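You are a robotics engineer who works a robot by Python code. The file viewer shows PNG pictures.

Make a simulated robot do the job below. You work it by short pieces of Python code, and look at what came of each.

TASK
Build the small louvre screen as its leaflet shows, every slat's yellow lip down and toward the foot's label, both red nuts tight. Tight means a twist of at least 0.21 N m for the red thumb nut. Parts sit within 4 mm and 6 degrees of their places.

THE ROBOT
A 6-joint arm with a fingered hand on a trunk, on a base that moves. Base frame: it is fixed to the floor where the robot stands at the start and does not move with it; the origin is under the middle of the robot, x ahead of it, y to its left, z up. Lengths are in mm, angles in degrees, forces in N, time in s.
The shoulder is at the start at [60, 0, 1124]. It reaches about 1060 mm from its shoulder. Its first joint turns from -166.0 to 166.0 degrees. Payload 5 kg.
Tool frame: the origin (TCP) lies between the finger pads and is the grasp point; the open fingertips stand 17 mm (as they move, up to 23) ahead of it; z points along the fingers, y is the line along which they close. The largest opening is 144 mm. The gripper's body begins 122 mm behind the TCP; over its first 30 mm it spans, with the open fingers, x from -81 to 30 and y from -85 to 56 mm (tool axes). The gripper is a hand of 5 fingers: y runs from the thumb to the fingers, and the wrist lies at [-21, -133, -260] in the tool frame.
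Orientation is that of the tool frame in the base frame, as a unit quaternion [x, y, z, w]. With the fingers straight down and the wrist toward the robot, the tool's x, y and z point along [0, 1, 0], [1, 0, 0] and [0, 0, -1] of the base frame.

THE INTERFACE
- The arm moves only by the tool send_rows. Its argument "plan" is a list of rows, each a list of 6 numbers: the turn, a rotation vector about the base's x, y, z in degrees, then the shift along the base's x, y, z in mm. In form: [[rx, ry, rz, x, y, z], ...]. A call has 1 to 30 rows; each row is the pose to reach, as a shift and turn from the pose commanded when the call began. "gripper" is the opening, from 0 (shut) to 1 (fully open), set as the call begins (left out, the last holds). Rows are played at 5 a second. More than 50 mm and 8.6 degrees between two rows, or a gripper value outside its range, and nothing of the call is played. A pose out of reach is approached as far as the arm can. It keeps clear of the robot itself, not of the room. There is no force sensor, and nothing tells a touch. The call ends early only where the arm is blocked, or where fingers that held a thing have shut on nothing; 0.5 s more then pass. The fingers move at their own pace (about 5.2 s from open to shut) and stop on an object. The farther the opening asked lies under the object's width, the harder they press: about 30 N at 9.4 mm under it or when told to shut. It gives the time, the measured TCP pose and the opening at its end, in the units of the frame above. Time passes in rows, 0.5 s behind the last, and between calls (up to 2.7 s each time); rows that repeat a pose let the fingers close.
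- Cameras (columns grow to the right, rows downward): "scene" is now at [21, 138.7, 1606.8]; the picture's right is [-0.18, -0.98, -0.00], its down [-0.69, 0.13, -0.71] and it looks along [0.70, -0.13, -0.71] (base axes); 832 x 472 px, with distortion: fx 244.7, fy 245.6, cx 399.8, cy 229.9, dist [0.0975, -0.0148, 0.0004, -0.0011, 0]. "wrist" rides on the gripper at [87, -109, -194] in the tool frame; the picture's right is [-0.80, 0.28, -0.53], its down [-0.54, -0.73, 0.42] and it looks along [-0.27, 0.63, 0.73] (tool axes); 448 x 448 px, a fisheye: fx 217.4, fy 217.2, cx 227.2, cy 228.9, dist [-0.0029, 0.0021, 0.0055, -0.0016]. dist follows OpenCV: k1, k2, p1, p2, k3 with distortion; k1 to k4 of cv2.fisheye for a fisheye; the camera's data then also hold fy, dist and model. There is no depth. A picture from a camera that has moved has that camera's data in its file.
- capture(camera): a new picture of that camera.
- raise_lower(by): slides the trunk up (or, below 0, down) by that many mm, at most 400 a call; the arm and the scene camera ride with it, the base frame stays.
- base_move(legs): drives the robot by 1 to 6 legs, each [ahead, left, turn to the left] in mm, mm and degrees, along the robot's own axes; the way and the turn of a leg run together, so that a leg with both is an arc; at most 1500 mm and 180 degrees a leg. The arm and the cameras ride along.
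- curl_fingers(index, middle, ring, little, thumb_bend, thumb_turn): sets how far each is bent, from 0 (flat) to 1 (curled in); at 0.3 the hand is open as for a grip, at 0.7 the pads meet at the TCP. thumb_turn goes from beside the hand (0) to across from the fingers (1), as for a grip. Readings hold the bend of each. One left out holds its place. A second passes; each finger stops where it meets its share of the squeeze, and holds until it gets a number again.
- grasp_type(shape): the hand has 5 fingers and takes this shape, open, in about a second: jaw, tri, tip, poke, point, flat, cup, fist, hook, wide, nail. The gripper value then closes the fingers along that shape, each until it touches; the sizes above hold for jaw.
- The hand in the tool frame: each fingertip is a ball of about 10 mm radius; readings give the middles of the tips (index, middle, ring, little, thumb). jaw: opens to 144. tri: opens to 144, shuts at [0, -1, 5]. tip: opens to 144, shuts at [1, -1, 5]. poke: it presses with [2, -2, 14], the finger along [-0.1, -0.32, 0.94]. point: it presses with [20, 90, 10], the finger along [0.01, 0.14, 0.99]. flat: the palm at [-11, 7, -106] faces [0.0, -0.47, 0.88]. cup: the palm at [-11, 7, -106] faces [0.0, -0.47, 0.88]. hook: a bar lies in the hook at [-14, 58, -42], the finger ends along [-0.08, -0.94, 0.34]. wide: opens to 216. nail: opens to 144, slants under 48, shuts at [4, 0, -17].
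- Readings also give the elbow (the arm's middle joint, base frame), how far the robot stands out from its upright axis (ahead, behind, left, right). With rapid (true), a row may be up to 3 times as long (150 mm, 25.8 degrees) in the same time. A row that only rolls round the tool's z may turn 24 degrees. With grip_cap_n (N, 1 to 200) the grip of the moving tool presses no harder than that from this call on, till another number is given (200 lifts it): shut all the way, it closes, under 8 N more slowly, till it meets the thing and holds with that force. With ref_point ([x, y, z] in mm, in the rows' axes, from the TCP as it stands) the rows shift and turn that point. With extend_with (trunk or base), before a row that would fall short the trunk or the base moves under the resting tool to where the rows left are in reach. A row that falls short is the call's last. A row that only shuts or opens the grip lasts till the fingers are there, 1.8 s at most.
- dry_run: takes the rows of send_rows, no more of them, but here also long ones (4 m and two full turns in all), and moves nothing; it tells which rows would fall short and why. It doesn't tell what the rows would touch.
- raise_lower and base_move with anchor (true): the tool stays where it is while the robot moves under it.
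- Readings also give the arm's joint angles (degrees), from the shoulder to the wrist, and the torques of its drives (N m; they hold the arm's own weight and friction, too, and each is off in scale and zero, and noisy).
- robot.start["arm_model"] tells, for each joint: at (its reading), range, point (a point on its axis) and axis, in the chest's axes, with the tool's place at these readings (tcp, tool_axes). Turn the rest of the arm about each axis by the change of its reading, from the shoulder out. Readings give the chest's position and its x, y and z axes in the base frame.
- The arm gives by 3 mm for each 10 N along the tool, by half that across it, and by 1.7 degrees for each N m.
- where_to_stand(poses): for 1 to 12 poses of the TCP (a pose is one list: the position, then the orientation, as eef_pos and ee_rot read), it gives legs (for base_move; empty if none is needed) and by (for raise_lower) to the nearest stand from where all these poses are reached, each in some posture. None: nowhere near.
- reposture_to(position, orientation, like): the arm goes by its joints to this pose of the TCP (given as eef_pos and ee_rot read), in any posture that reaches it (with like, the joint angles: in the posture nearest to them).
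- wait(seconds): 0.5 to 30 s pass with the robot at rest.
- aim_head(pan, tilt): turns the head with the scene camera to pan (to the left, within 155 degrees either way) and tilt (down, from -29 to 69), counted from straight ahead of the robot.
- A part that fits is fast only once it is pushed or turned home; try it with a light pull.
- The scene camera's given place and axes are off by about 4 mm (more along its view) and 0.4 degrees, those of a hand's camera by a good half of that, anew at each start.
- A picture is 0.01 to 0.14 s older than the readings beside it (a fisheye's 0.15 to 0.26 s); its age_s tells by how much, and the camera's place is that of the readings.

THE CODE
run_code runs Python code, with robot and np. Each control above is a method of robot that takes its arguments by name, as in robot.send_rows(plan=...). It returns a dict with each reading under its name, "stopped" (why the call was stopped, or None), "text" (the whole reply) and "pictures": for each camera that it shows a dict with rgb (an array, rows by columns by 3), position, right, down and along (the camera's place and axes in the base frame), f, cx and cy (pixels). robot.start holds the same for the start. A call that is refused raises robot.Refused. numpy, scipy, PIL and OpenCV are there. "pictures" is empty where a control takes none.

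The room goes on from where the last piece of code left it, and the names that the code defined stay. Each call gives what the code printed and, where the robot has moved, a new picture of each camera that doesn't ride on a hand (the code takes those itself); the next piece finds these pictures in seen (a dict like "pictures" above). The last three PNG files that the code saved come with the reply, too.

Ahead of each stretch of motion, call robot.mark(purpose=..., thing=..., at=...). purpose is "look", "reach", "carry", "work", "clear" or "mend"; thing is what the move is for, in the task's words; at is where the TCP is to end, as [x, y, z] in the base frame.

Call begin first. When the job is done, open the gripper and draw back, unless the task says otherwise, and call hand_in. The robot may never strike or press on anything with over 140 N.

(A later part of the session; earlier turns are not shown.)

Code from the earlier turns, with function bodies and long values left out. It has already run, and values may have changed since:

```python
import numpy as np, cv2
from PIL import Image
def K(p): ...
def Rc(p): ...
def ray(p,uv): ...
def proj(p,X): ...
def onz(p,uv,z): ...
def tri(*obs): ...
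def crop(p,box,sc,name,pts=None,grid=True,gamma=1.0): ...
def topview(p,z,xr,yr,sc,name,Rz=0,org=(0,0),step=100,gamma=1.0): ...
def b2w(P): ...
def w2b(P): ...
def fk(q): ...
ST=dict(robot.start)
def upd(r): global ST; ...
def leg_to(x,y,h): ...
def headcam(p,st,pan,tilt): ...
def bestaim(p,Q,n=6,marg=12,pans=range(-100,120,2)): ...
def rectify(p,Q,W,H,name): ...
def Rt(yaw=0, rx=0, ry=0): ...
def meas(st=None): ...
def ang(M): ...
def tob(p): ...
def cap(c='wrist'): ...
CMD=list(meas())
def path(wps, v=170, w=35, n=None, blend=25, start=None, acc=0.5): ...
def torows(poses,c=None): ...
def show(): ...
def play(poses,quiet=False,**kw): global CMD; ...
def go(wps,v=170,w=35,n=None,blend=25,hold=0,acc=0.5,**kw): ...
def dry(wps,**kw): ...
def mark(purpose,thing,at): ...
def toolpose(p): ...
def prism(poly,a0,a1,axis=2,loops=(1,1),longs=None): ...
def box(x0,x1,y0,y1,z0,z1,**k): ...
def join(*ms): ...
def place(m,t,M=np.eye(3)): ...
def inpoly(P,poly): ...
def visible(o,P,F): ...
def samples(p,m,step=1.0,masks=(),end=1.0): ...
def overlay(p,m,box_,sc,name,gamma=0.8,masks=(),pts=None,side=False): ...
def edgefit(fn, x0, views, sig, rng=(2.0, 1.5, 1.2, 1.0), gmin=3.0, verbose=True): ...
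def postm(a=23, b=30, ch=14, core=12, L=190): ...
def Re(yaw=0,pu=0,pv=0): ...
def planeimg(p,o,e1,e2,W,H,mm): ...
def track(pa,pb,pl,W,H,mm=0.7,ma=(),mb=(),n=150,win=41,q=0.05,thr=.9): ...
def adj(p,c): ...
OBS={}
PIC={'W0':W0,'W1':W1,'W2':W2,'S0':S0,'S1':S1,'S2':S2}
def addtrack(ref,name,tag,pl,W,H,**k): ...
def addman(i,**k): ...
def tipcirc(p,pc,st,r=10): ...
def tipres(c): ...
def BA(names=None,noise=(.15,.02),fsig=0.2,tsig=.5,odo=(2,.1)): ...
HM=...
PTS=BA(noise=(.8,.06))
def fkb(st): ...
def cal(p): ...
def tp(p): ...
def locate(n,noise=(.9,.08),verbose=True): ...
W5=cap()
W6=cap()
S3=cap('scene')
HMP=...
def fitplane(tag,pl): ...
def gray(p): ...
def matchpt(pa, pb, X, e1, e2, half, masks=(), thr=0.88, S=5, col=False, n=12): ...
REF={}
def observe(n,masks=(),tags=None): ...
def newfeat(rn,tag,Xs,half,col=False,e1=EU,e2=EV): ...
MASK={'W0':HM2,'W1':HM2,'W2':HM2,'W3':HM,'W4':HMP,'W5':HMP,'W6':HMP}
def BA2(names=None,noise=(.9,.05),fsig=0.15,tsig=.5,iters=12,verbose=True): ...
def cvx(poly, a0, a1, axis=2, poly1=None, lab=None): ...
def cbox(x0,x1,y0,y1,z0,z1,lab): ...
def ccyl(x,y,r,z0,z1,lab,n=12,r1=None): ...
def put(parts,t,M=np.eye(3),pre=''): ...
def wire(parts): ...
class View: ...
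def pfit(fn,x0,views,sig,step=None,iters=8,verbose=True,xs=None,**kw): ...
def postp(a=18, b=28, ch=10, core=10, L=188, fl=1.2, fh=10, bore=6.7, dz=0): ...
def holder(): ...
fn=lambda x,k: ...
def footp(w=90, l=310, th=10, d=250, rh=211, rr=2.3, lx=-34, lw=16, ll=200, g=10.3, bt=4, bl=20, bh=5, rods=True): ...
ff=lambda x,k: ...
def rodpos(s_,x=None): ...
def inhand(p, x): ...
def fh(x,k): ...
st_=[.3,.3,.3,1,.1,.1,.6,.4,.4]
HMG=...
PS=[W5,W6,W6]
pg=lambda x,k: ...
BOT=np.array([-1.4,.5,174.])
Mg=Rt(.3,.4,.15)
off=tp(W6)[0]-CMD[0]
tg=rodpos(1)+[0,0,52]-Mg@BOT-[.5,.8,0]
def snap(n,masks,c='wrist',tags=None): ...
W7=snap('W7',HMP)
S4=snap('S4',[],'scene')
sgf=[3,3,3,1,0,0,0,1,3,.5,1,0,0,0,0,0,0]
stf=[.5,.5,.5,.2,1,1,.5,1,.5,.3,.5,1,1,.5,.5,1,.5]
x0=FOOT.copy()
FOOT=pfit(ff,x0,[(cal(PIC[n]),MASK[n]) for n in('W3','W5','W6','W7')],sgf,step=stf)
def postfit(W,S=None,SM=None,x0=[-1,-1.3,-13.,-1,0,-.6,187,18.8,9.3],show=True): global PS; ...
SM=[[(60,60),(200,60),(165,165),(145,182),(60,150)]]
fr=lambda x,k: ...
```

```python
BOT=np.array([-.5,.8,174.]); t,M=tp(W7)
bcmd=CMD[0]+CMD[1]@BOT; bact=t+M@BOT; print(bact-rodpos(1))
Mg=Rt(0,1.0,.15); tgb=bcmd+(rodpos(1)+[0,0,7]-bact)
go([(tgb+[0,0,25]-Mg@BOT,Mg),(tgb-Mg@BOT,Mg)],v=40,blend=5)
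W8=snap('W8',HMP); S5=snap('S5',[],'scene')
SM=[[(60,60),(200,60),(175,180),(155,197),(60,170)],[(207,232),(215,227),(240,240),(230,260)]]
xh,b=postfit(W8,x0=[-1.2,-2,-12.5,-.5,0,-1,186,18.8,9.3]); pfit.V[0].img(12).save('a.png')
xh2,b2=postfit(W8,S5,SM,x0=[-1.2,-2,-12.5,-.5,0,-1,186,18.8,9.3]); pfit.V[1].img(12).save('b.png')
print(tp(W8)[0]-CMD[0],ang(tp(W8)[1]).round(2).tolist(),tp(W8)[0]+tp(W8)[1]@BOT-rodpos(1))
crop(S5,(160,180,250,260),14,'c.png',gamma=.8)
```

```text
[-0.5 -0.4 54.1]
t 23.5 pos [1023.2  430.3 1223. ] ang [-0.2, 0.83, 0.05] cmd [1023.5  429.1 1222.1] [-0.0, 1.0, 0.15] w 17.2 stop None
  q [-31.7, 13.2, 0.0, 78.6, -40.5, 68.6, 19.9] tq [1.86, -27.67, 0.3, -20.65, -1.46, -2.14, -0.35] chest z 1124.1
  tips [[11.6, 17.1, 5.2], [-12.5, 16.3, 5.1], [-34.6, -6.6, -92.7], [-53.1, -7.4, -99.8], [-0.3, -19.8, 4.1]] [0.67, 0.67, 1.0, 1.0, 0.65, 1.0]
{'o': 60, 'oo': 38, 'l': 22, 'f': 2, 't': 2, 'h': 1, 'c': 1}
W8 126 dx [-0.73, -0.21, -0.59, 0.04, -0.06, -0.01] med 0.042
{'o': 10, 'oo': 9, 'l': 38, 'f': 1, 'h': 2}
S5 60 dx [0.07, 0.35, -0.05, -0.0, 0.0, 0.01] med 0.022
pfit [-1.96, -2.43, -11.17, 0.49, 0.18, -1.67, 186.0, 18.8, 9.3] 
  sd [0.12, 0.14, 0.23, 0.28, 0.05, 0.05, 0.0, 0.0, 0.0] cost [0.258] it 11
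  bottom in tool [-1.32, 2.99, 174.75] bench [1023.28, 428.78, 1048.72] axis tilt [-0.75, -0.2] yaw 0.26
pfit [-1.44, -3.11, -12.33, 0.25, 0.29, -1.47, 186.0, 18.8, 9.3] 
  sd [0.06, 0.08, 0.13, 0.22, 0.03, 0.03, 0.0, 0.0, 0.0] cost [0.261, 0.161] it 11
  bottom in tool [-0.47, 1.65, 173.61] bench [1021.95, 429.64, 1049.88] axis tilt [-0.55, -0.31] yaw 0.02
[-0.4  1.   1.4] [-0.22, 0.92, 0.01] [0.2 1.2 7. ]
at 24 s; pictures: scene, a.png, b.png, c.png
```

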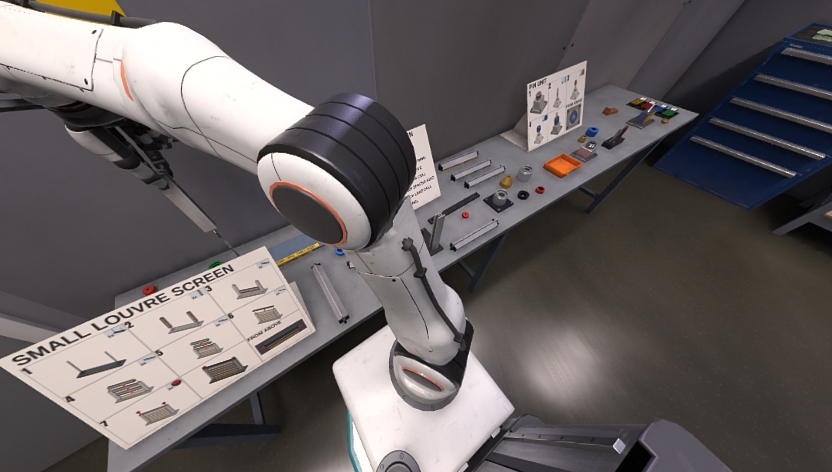

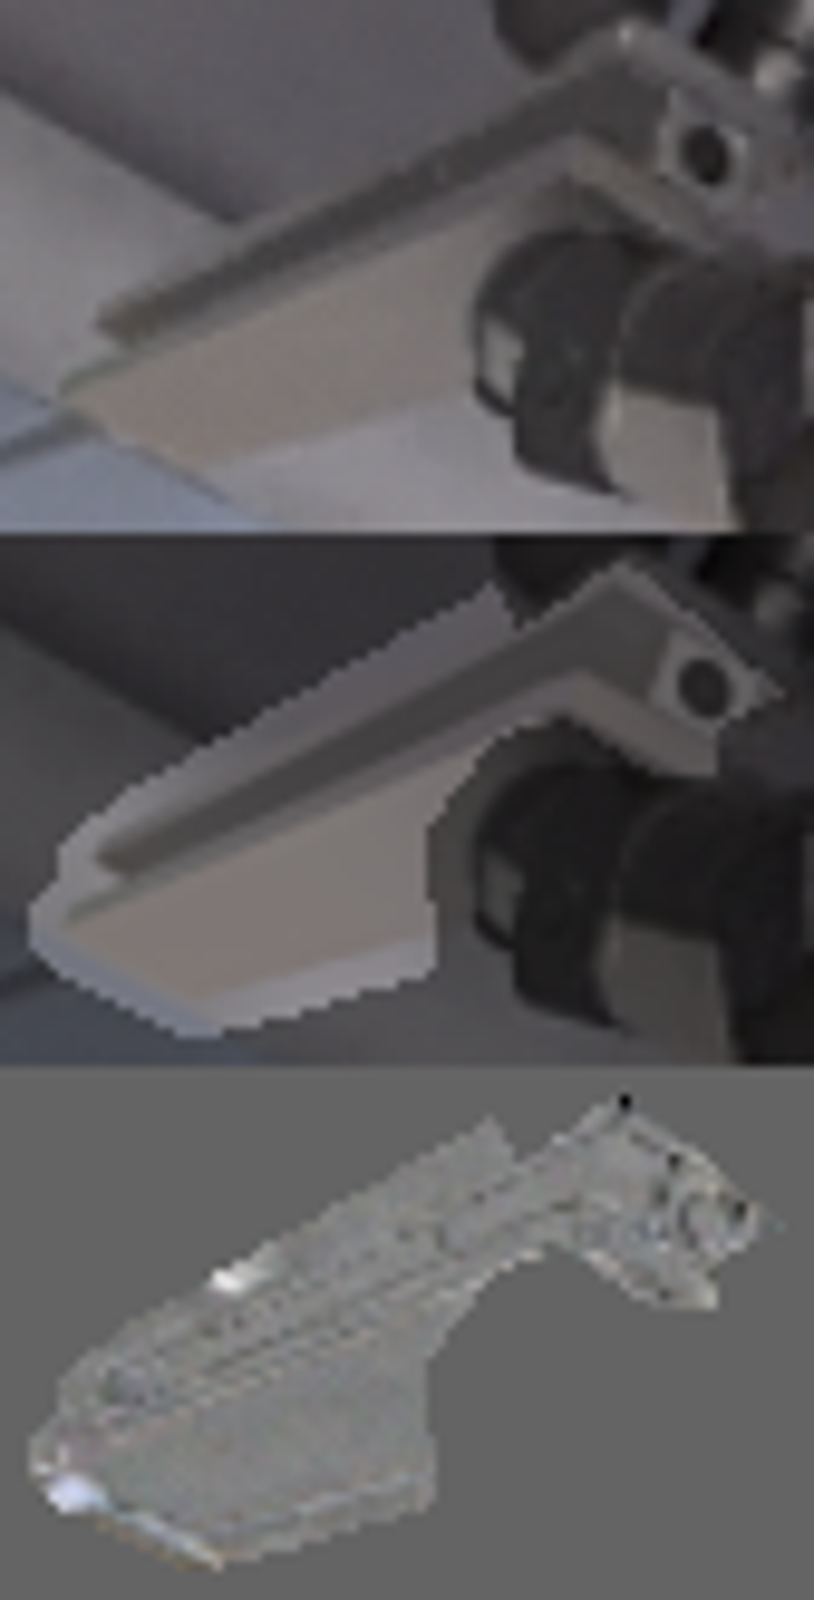

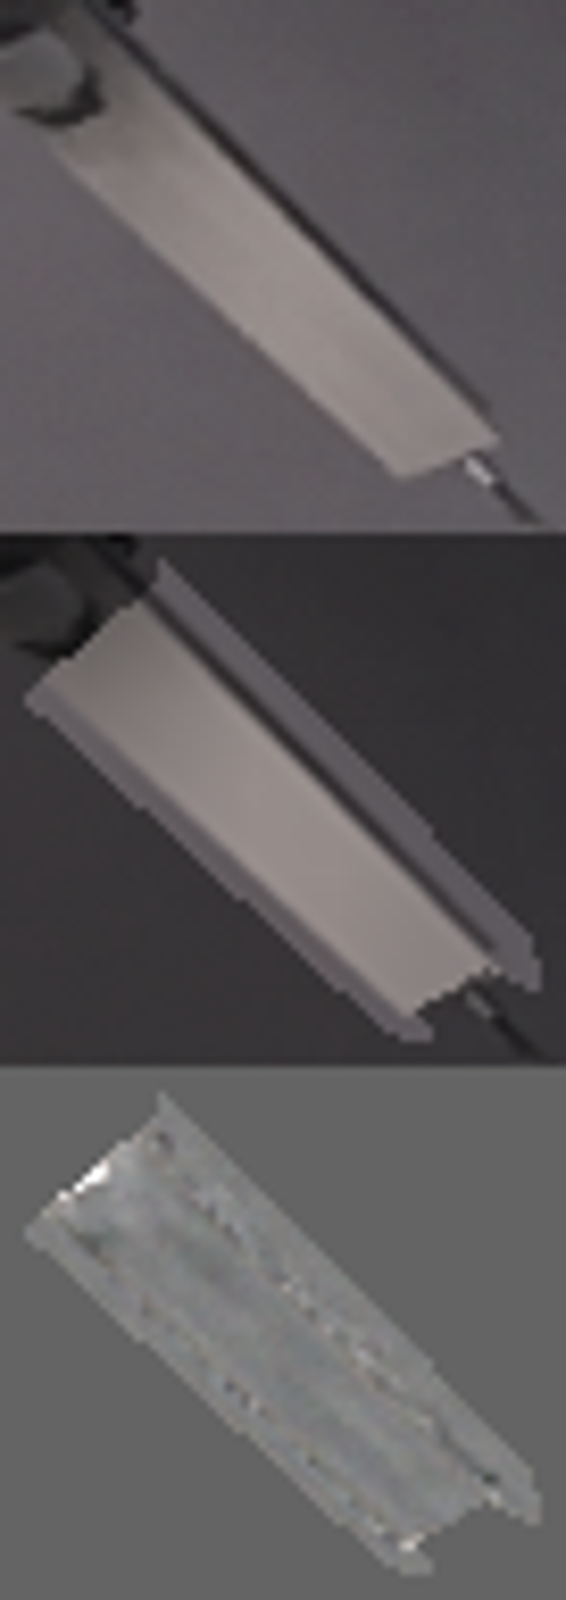

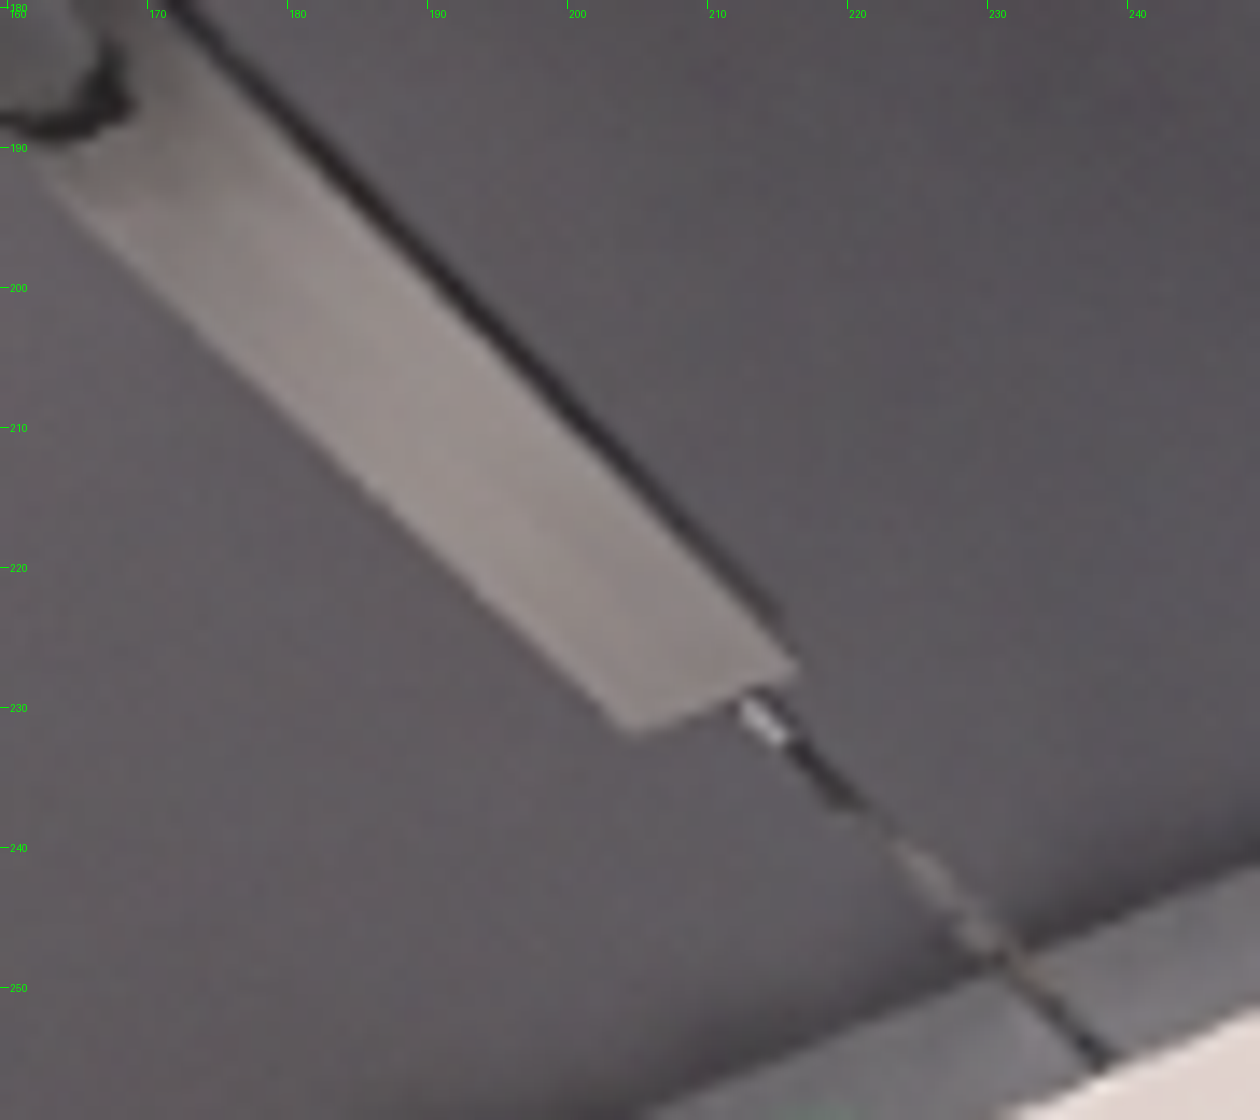

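```python
c=CMD[0].copy()
go([(c+[-1.4,-.9,-3],None),(c+[-1.4,-.9,-12],None)],v=10,blend=0,acc=.3)
W9=snap('W9',HMP); S6=snap('S6',[],'scene')
xh,b=postfit(W9,x0=[-1.2,-2,-12.5,-.5,0,-1,186,18.8,9.3])
print(tp(W9)[0]-CMD[0],ang(tp(W9)[1]).round(2).tolist())
def pair(ps,box_,sc,name,gamma=.8):
    ims=[]
    for p in ps: crop(p,box_,sc,'/tmp/t.png',gamma=gamma); ims.append(np.array(Image.open('/tmp/t.png')))
    Image.fromarray(np.concatenate(ims,1 if ims[0].shape[1]*len(ims)<=1900 else 0)).save(name)
pair([W8,W9],(135,240,255,330),9,'a.png'); pair([S5,S6],(170,190,240,260),12,'b.png')
```

```text
t 25.4 pos [1021.1  428.5 1209.3] ang [-0.2, 0.83, 0.05] cmd [1022.1  428.2 1210.1] [-0.0, 1.0, 0.15] w 16.5 stop None
  q [-31.7, 12.8, 0.0, 80.9, -40.2, 66.4, 21.5] tq [2.07, -27.17, 0.19, -20.26, -1.63, -2.05, -0.27] chest z 1124.1
  tips [[12.3, 16.4, 5.5], [-12.5, 16.3, 5.1], [-34.6, -6.6, -92.7], [-53.1, -7.4, -99.8], [-0.3, -19.8, 4.1]] [0.66, 0.67, 1.0, 1.0, 0.65, 1.0]
{'o': 30, 'oo': 18, 'l': 22, 'f': 2, 't': 1, 'h': 1, 'c': 1}
W9 75 dx [-0.88, -1.1, -0.71, 0.1, 0.02, -0.05] med 0.044
{'o': 7, 'oo': 7, 'l': 38, 'f': 1, 'h': 1}
S6 54 dx [0.11, 0.22, -0.04, -0.0, 0.01, 0.0] med 0.02
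pfit [-1.64, -2.57, -11.55, -0.35, -0.18, -1.39, 186.0, 18.8, 9.3] 
  sd [0.1, 0.14, 0.21, 0.28, 0.06, 0.06, 0.0, 0.0, 0.0] cost [0.289] it 8
  bottom in tool [-2.25, 1.93, 174.39] bench [1021.01, 426.82, 1036.77] axis tilt [-0.51, 0.2] yaw -0.54
[-0.4  0.9  1.1] [-0.19, 0.88, -0.01]
at 25 s; pictures: scene, a.png, t.png, b.png
```

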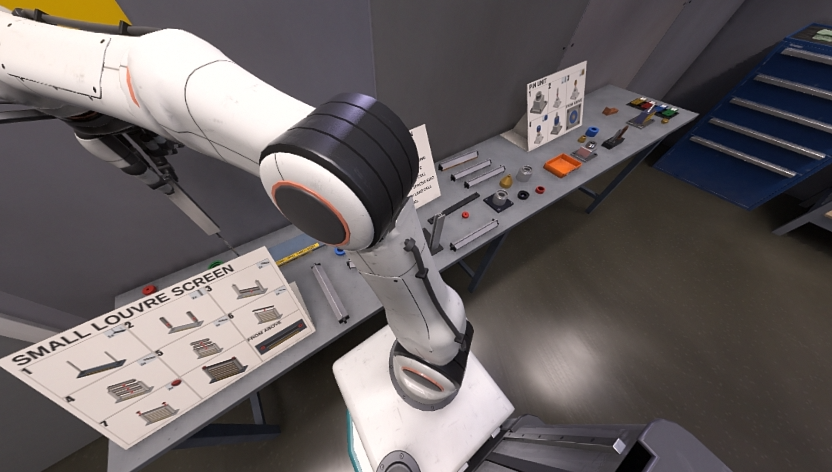

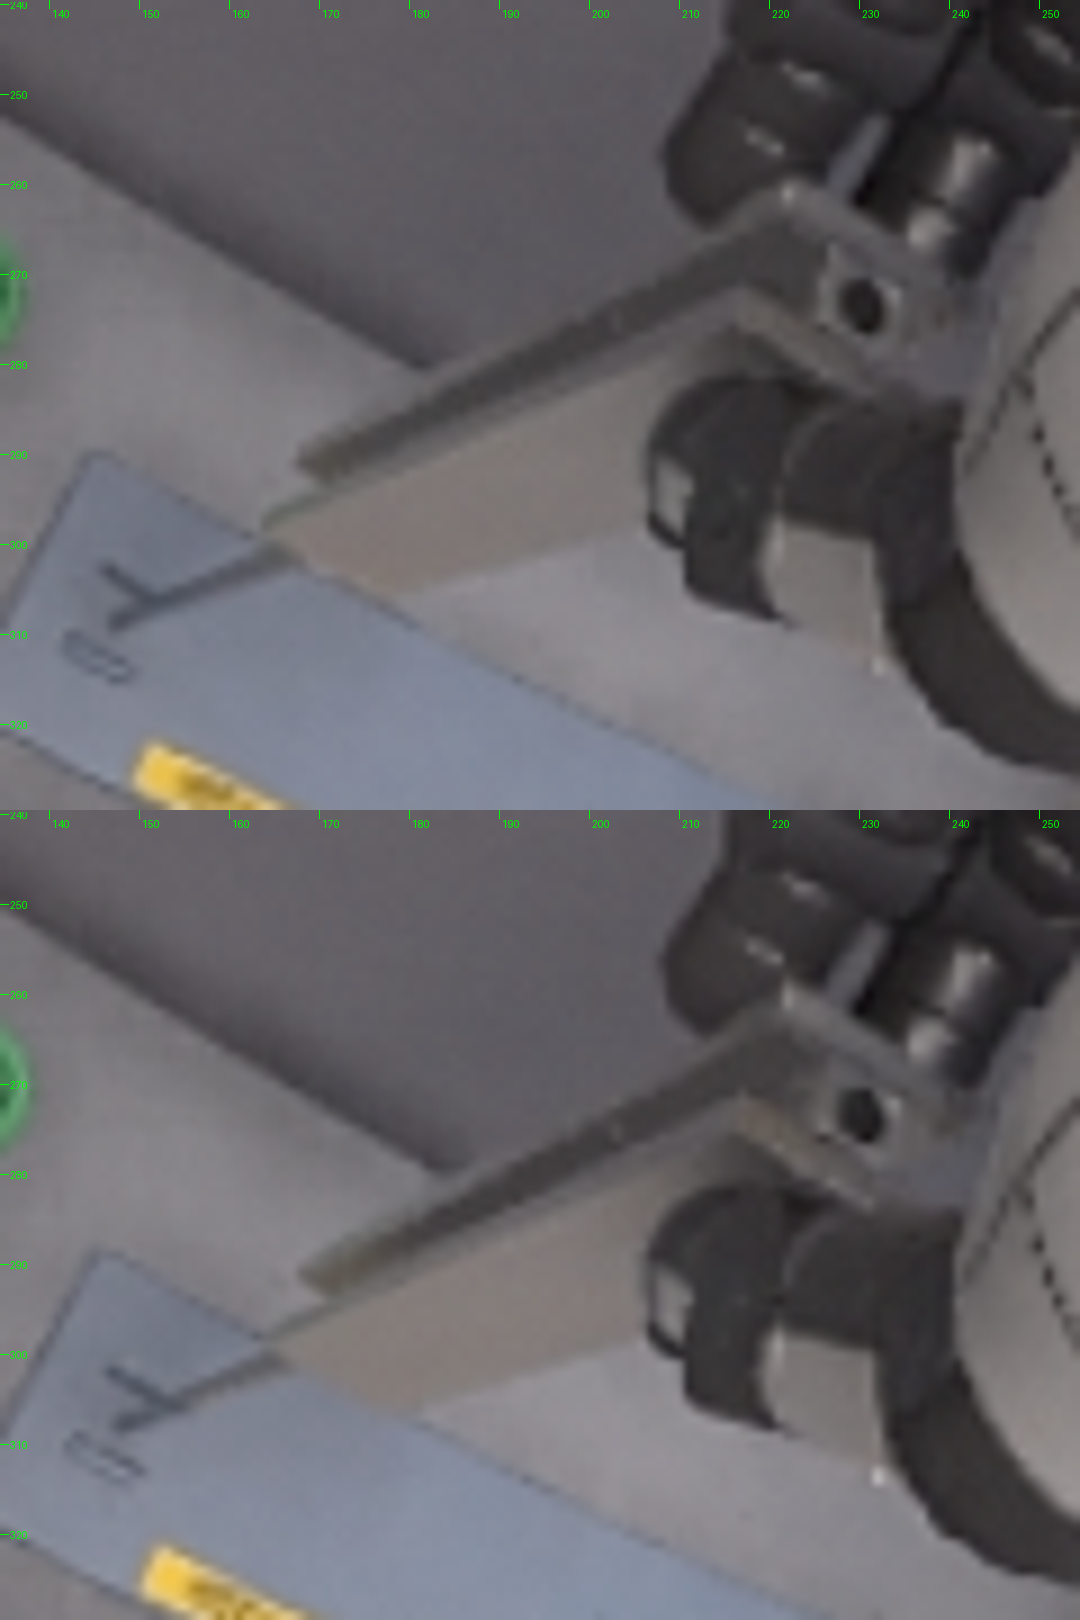

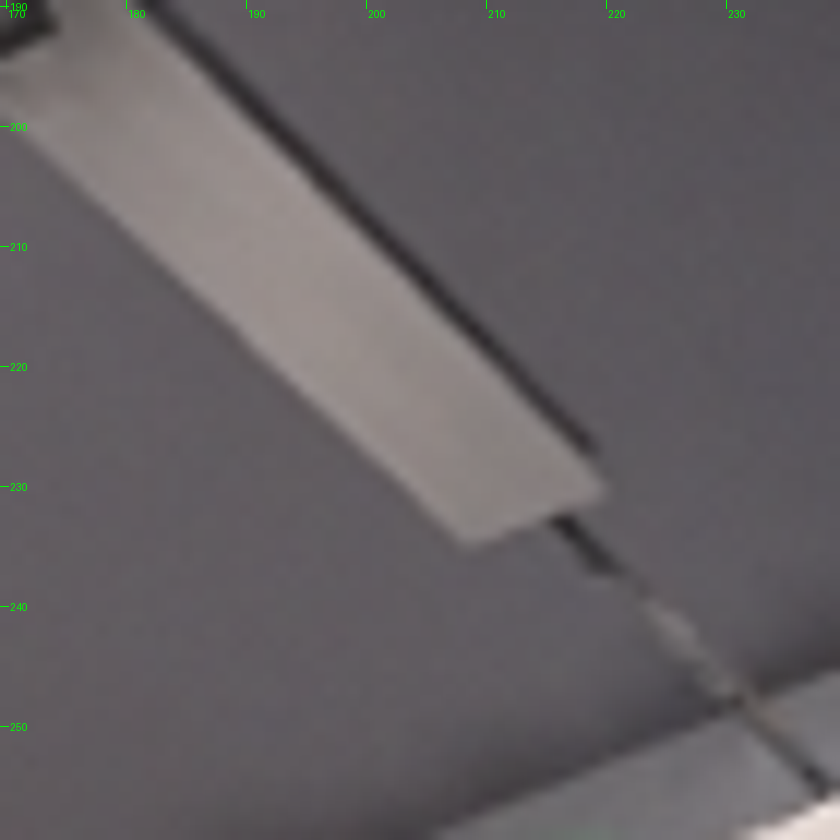

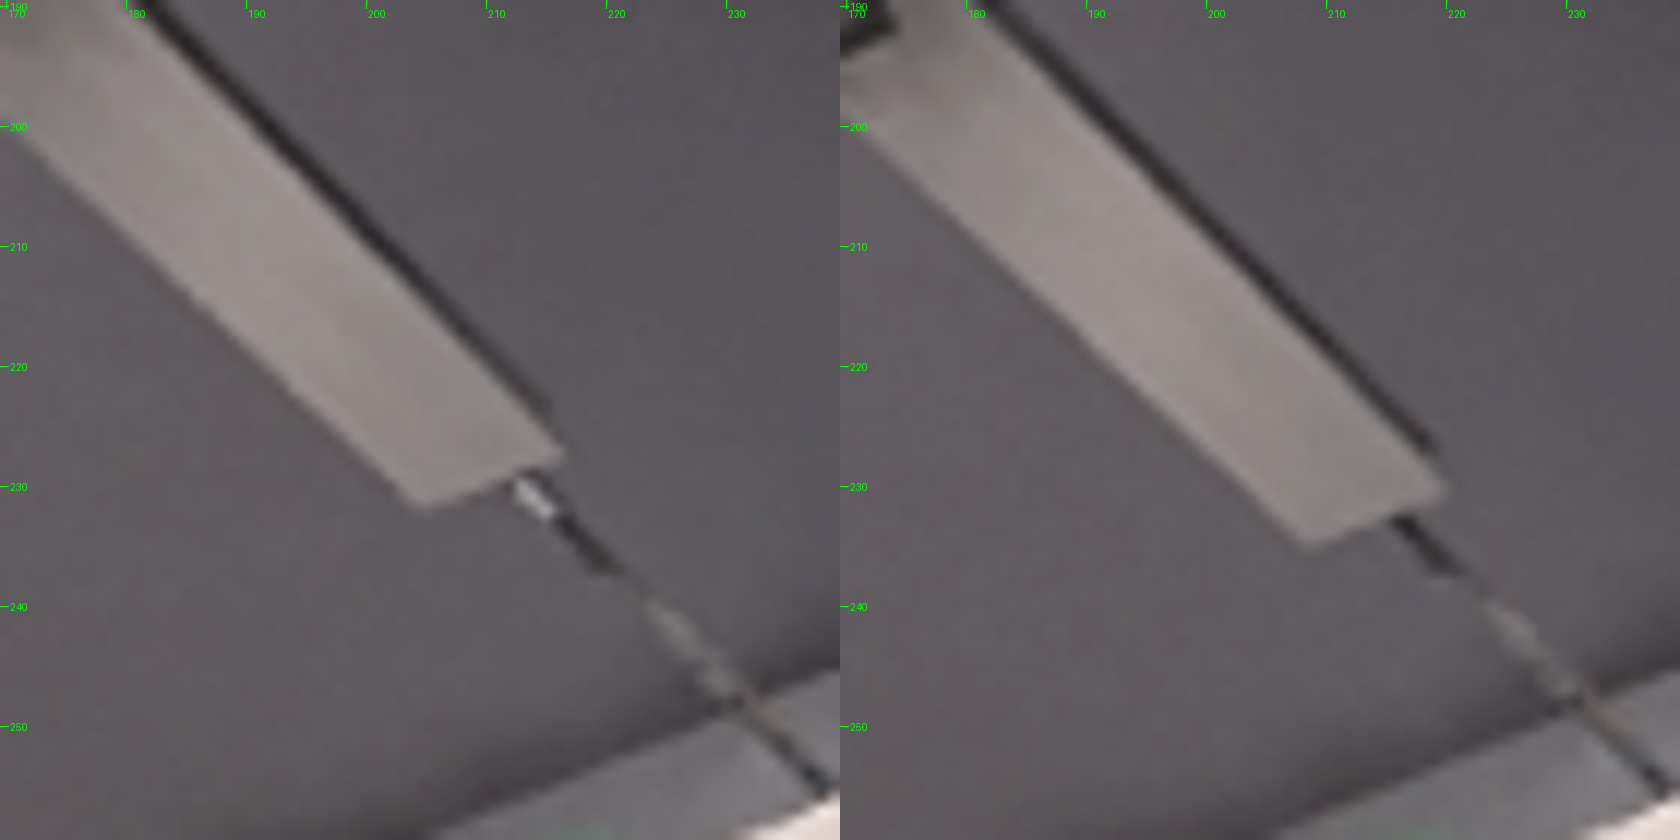

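```python
def pair(ps,box_,sc,name,gamma=.8):
    ims=[]
    for p in ps: crop(p,box_,sc,'/tmp/t.bmp',gamma=gamma); ims.append(np.array(Image.open('/tmp/t.bmp')))
    Image.fromarray(np.concatenate(ims,1 if ims[0].shape[1]*len(ims)<=1900 else 0)).save(name)
c=CMD[0].copy(); tq0=np.array(ST['joint torques'])
go([(c+[.3,.1,-14],None)],v=20,acc=.3)
assert abs(ST['joint torques'][1]-tq0[1])<2.5 and abs(ST['joint torques'][3]-tq0[3])<2
go([([c[0]+.7,c[1]+.3,1019],None)],v=65)
W10=snap('W10',HMP)
print(tp(W10)[0]-CMD[0],ang(tp(W10)[1]).round(2).tolist())
crop(W10,(135,240,265,340),12,'a.png',gamma=.8); crop(W10,(0,0,448,448),3,'b.png')
```

```text
t 27.0 pos [1022.1  428.6 1195. ] ang [-0.2, 0.83, 0.05] cmd [1022.4  428.3 1196.1] [-0.0, 1.0, 0.15] w 16.5 stop None
  q [-31.7, 12.9, 0.0, 82.8, -40.1, 64.2, 23.1] tq [2.29, -28.53, 0.36, -20.37, -1.43, -2.16, -0.28] chest z 1124.1
  tips [[12.3, 16.4, 5.5], [-12.5, 16.3, 5.1], [-34.6, -6.6, -92.7], [-53.1, -7.4, -99.8], [-0.3, -19.8, 4.1]] [0.66, 0.67, 1.0, 1.0, 0.65, 1.0]
t 30.8 pos [1024.2  429.2 1019.1] ang [-0.2, 0.92, 0.12] cmd [1022.8  428.5 1019. ] [-0.0, 1.0, 0.15] w 16.6 stop None
  q [-31.5, 19.0, 0.0, 99.7, -43.8, 39.8, 45.4] tq [1.49, -29.41, 0.48, -18.94, -1.35, -1.84, -0.13] chest z 1124.1
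  tips [[12.3, 16.4, 5.5], [-12.5, 16.3, 5.1], [-34.6, -6.6, -92.7], [-53.1, -7.4, -99.8], [-0.2, -20.4, 4.5]] [0.66, 0.67, 1.0, 1.0, 0.65, 1.0]
{'o': 29, 'oo': 16, 'f': 2, 't': 1, 'h': 1, 'c': 1}
W10 50 dx [0.11, -1.96, -0.97, 0.0, 0.02, 0.06] med 0.055
[1.7 1.1 3. ] [-0.27, 0.95, 0.1]
at 31 s; pictures: scene, a.png, b.png
```

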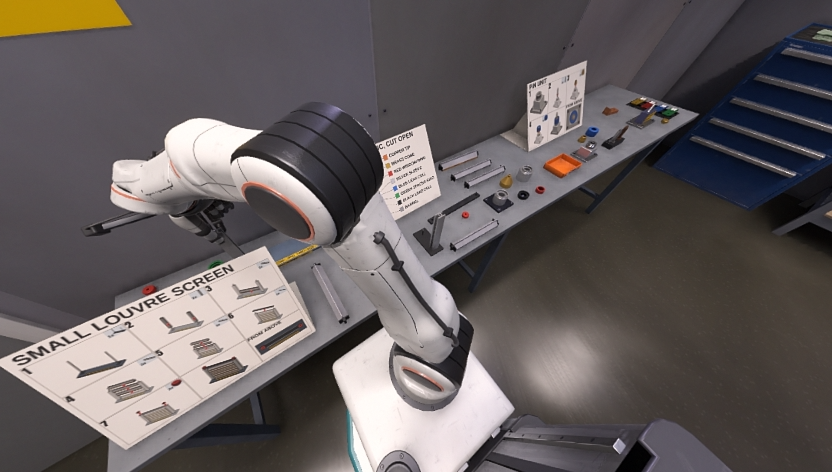

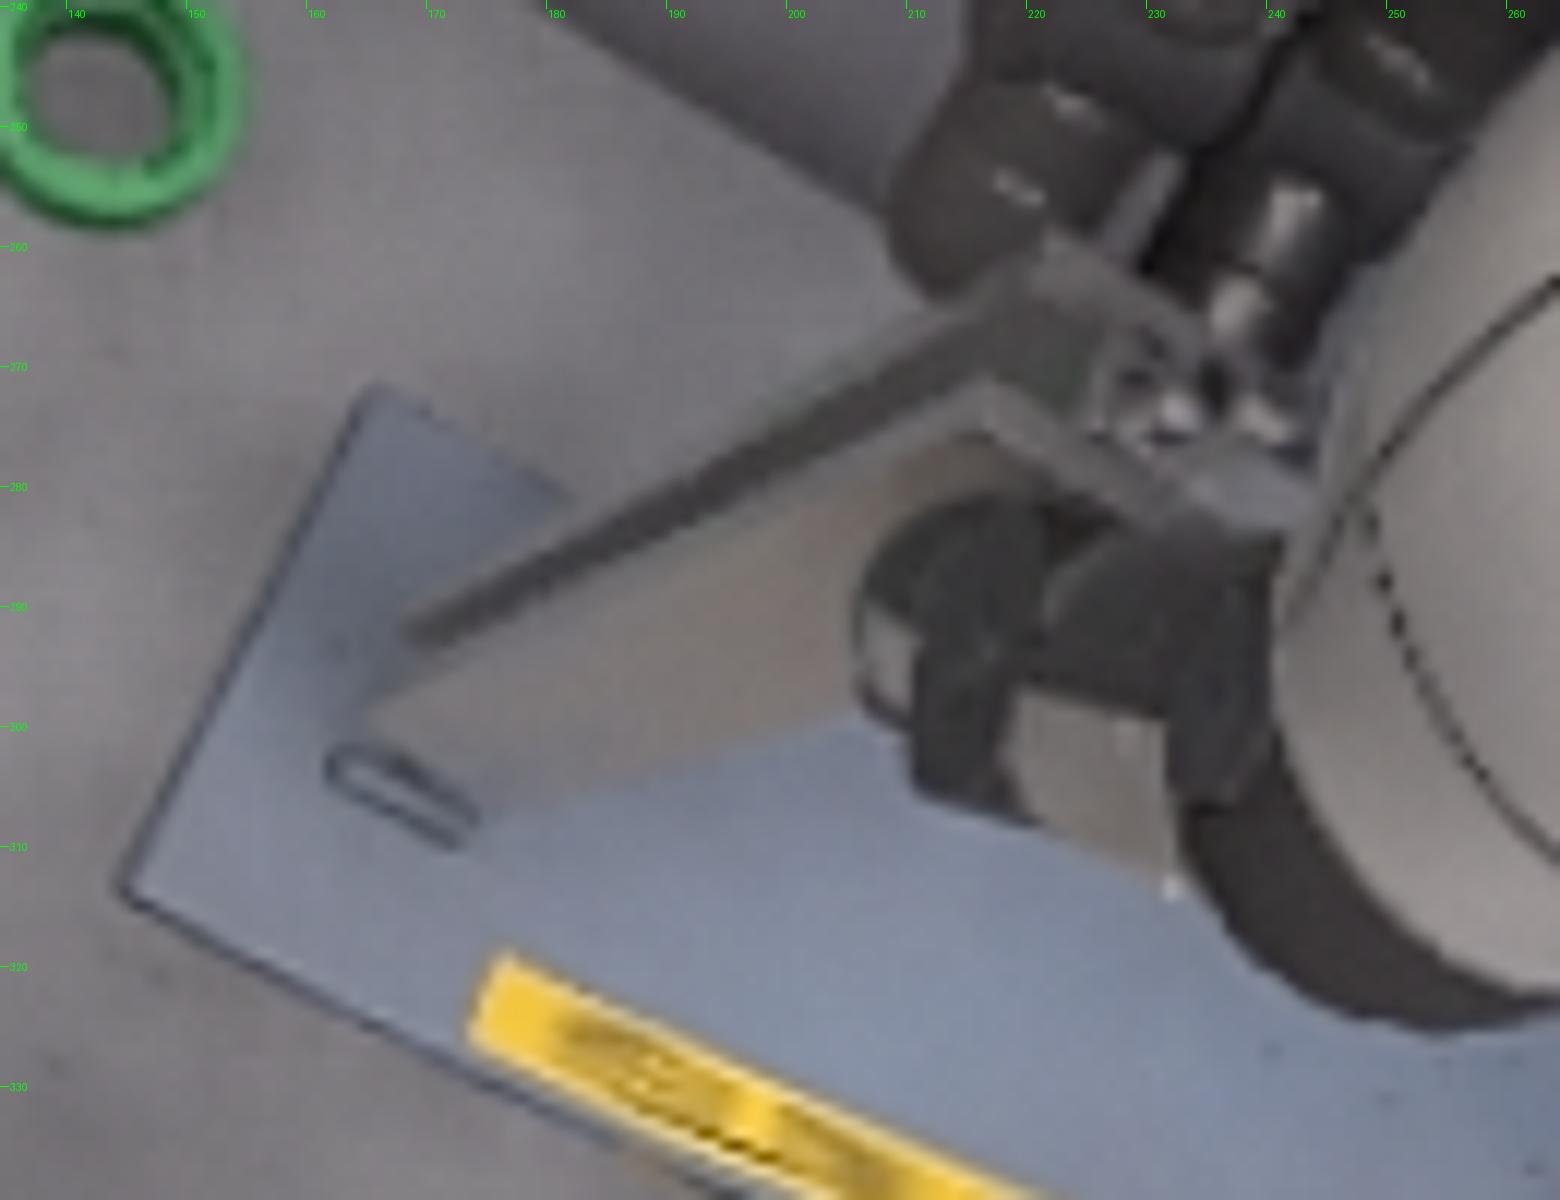

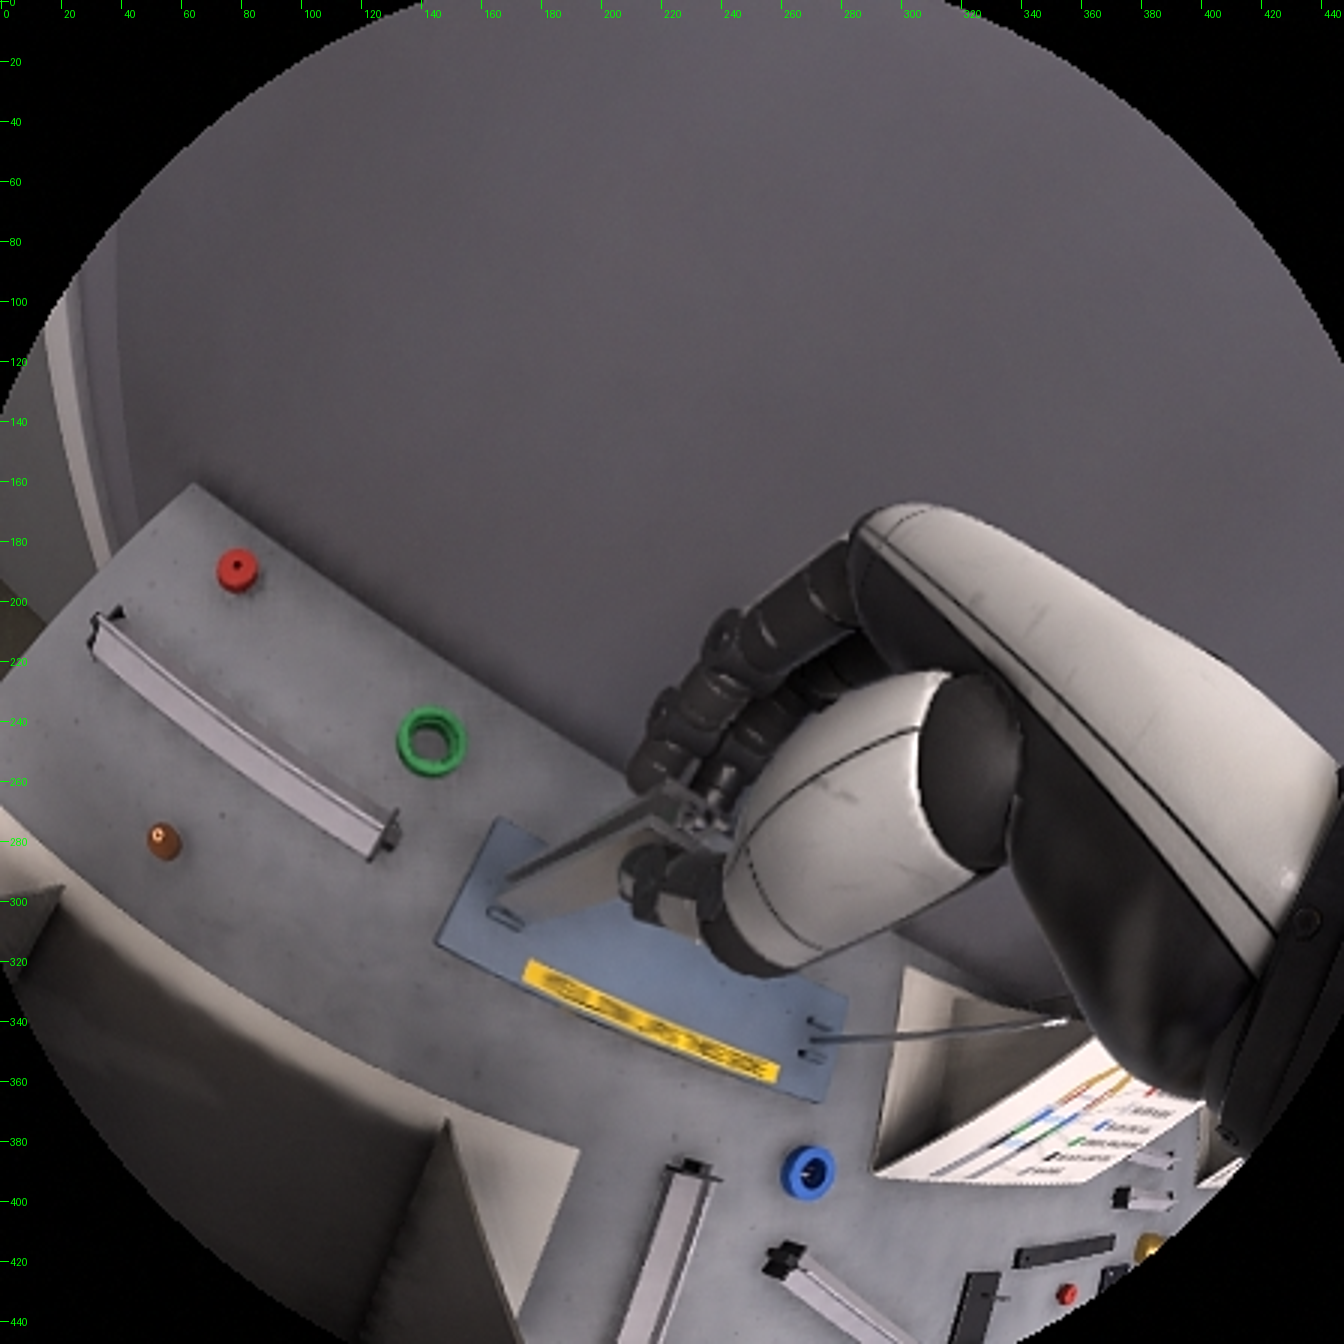

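```python
c=CMD[0].copy()
go([([c[0]-.8,c[1],1007.5],None)],v=15,acc=.3)
W11=snap('W11',HMP)
print(tp(W11)[0]-CMD[0],ang(tp(W11)[1]).round(2).tolist())
pair([W10,W11],(135,250,255,330),10,'a.png')
```

```text
t 32.3 pos [1023.   429.3 1008.1] ang [-0.2, 0.83, 0.05] cmd [1022.   428.5 1007.5] [-0.0, 1.0, 0.15] w 16.6 stop None
  q [-31.6, 19.7, 0.0, 100.7, -44.9, 38.2, 47.7] tq [1.32, -29.27, 0.99, -17.92, -1.22, -1.5, -0.25] chest z 1124.2
  tips [[12.3, 16.4, 5.5], [-12.5, 16.3, 5.1], [-34.6, -6.6, -92.7], [-53.1, -7.4, -99.8], [-0.2, -20.4, 4.5]] [0.66, 0.67, 1.0, 1.0, 0.65, 1.0]
{'o': 27, 'oo': 15, 'f': 1, 't': 1, 'h': 1, 'c': 1}
W11 46 dx [0.47, -0.72, 0.45, 0.01, -0.02, 0.05] med 0.053
[1.8 0.8 0.3] [-0.21, 0.84, 0.06]
at 32 s; pictures: scene, a.png
```

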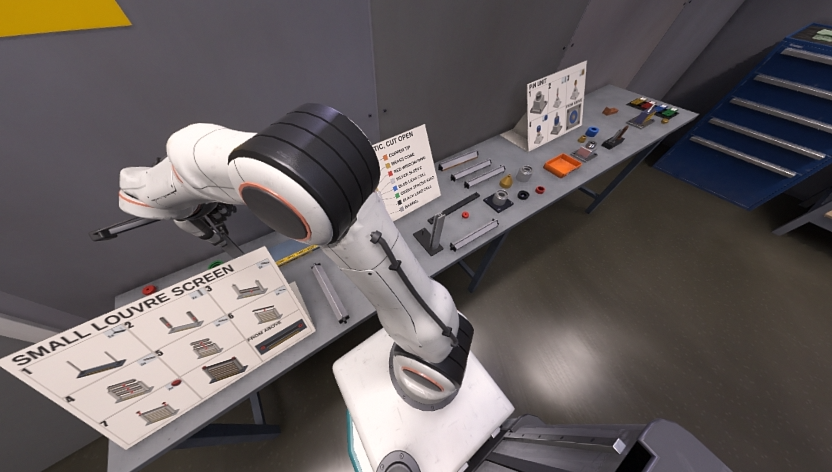

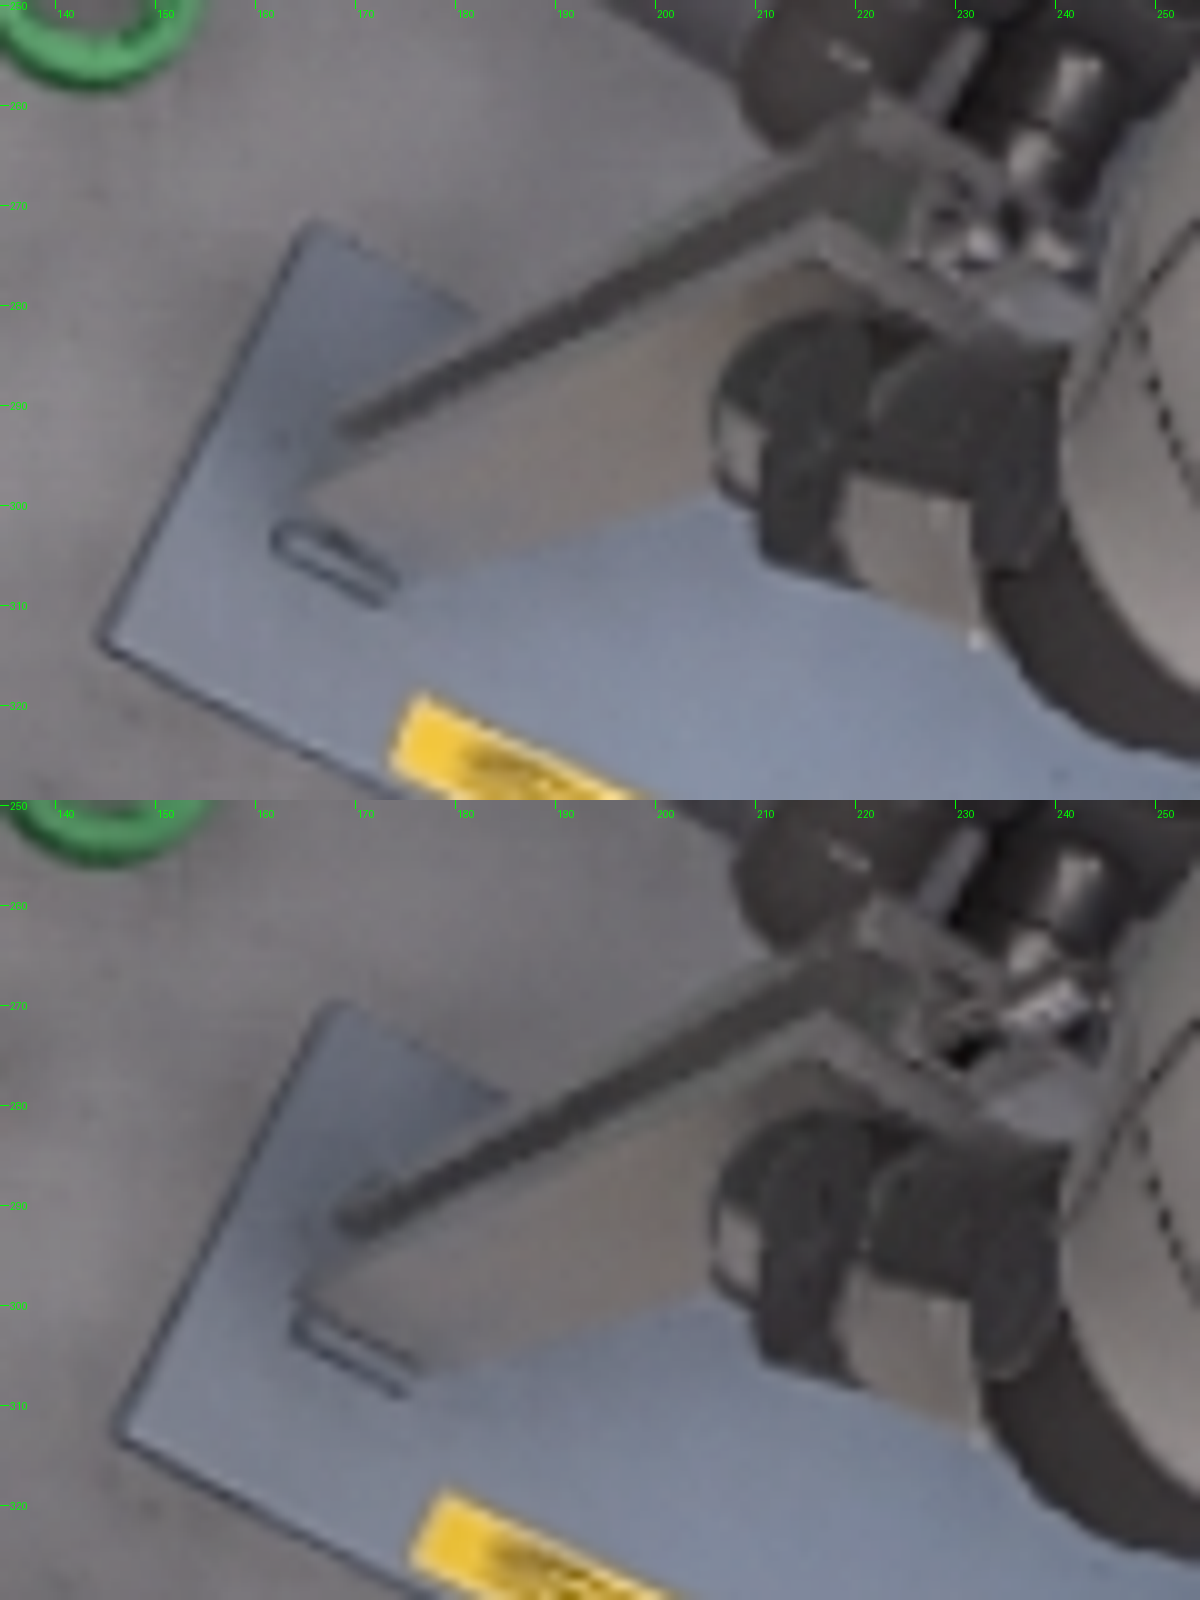

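```python
c=CMD[0].copy()
mark('work','first post',c-[0,0,2])
go([(c-[0,0,2],None)],n=2)
tqp=np.array(ST['joint torques'])
assert tqp[3]>-17.5
mark('clear','first post',c+[0,0,90])
play([(c+[0,0,.5],CMD[1])]*3,gripper=32/144)
go([(c+[0,0,75],None),([950,330,1125],Rt(-.2,0,.1))],v=120,blend=15)
W12=snap('W12',HM)
crop(W12,(0,0,448,448),3,'a.png'); crop(W12,(90,140,250,330),8,'b.png',gamma=.8)
```

```text
t 33.1 pos [1023.6  429.2 1007.8] ang [-0.2, 0.83, 0.05] cmd [1022.   428.5 1005.5] [-0.0, 1.0, 0.15] w 16.9 stop None
  q [-31.6, 19.8, 0.0, 100.6, -44.9, 38.2, 47.7] tq [1.76, -25.67, 0.17, -17.22, -0.99, -1.2, -0.37] chest z 1124.2
  tips [[12.3, 16.4, 5.5], [-12.5, 16.3, 5.1], [-34.6, -6.6, -92.7], [-53.1, -7.4, -99.8], [-0.2, -20.4, 4.5]] [0.66, 0.67, 1.0, 1.0, 0.65, 1.0]
t 34.1 pos [1023.4  428.2 1007.9] ang [-0.2, 0.83, 0.05] cmd [1022.   428.5 1008. ] [-0.0, 1.0, 0.15] w 30.0 stop None
  q [-31.5, 19.7, 0.0, 100.6, -44.9, 38.3, 47.5] tq [2.29, -28.54, -0.13, -17.69, -1.2, -1.57, -0.28] chest z 1124.1
  tips [[13.7, 24.2, 4.7], [-12.0, 24.6, 4.8], [-34.7, -6.1, -89.6], [-52.8, -7.8, -97.4], [0.2, -26.5, 4.2]] [0.62, 0.62, 1.0, 1.0, 0.61, 1.0]
t 36.7 pos [ 948.9  331.4 1126.3] ang [-0.21, -0.25, -0.05] cmd [ 950.  330. 1125.] [-0.2, 0.0, 0.1] w 32.9 stop None
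  q [-25.8, -4.4, 0.0, 113.0, -36.8, 46.4, 28.9] tq [1.11, -18.13, 0.43, -20.03, -1.27, -1.8, -0.32] chest z 1123.7
  tips [[13.7, 24.2, 4.7], [-12.1, 26.0, 5.4], [-35.4, -10.9, -77.7], [-50.8, -12.4, -88.2], [0.2, -26.5, 4.2]] [0.62, 0.61, 0.95, 0.96, 0.61, 1.0]
{'o': 31, 'oo': 18, 'l': 20, 'f': 1, 't': 2, 'h': 2, 'c': 1}
W12 75 dx [-1.44, -1.3, 0.49, -0.03, -0.01, -0.01] med 0.045
at 37 s; pictures: scene, a.png, b.png
```

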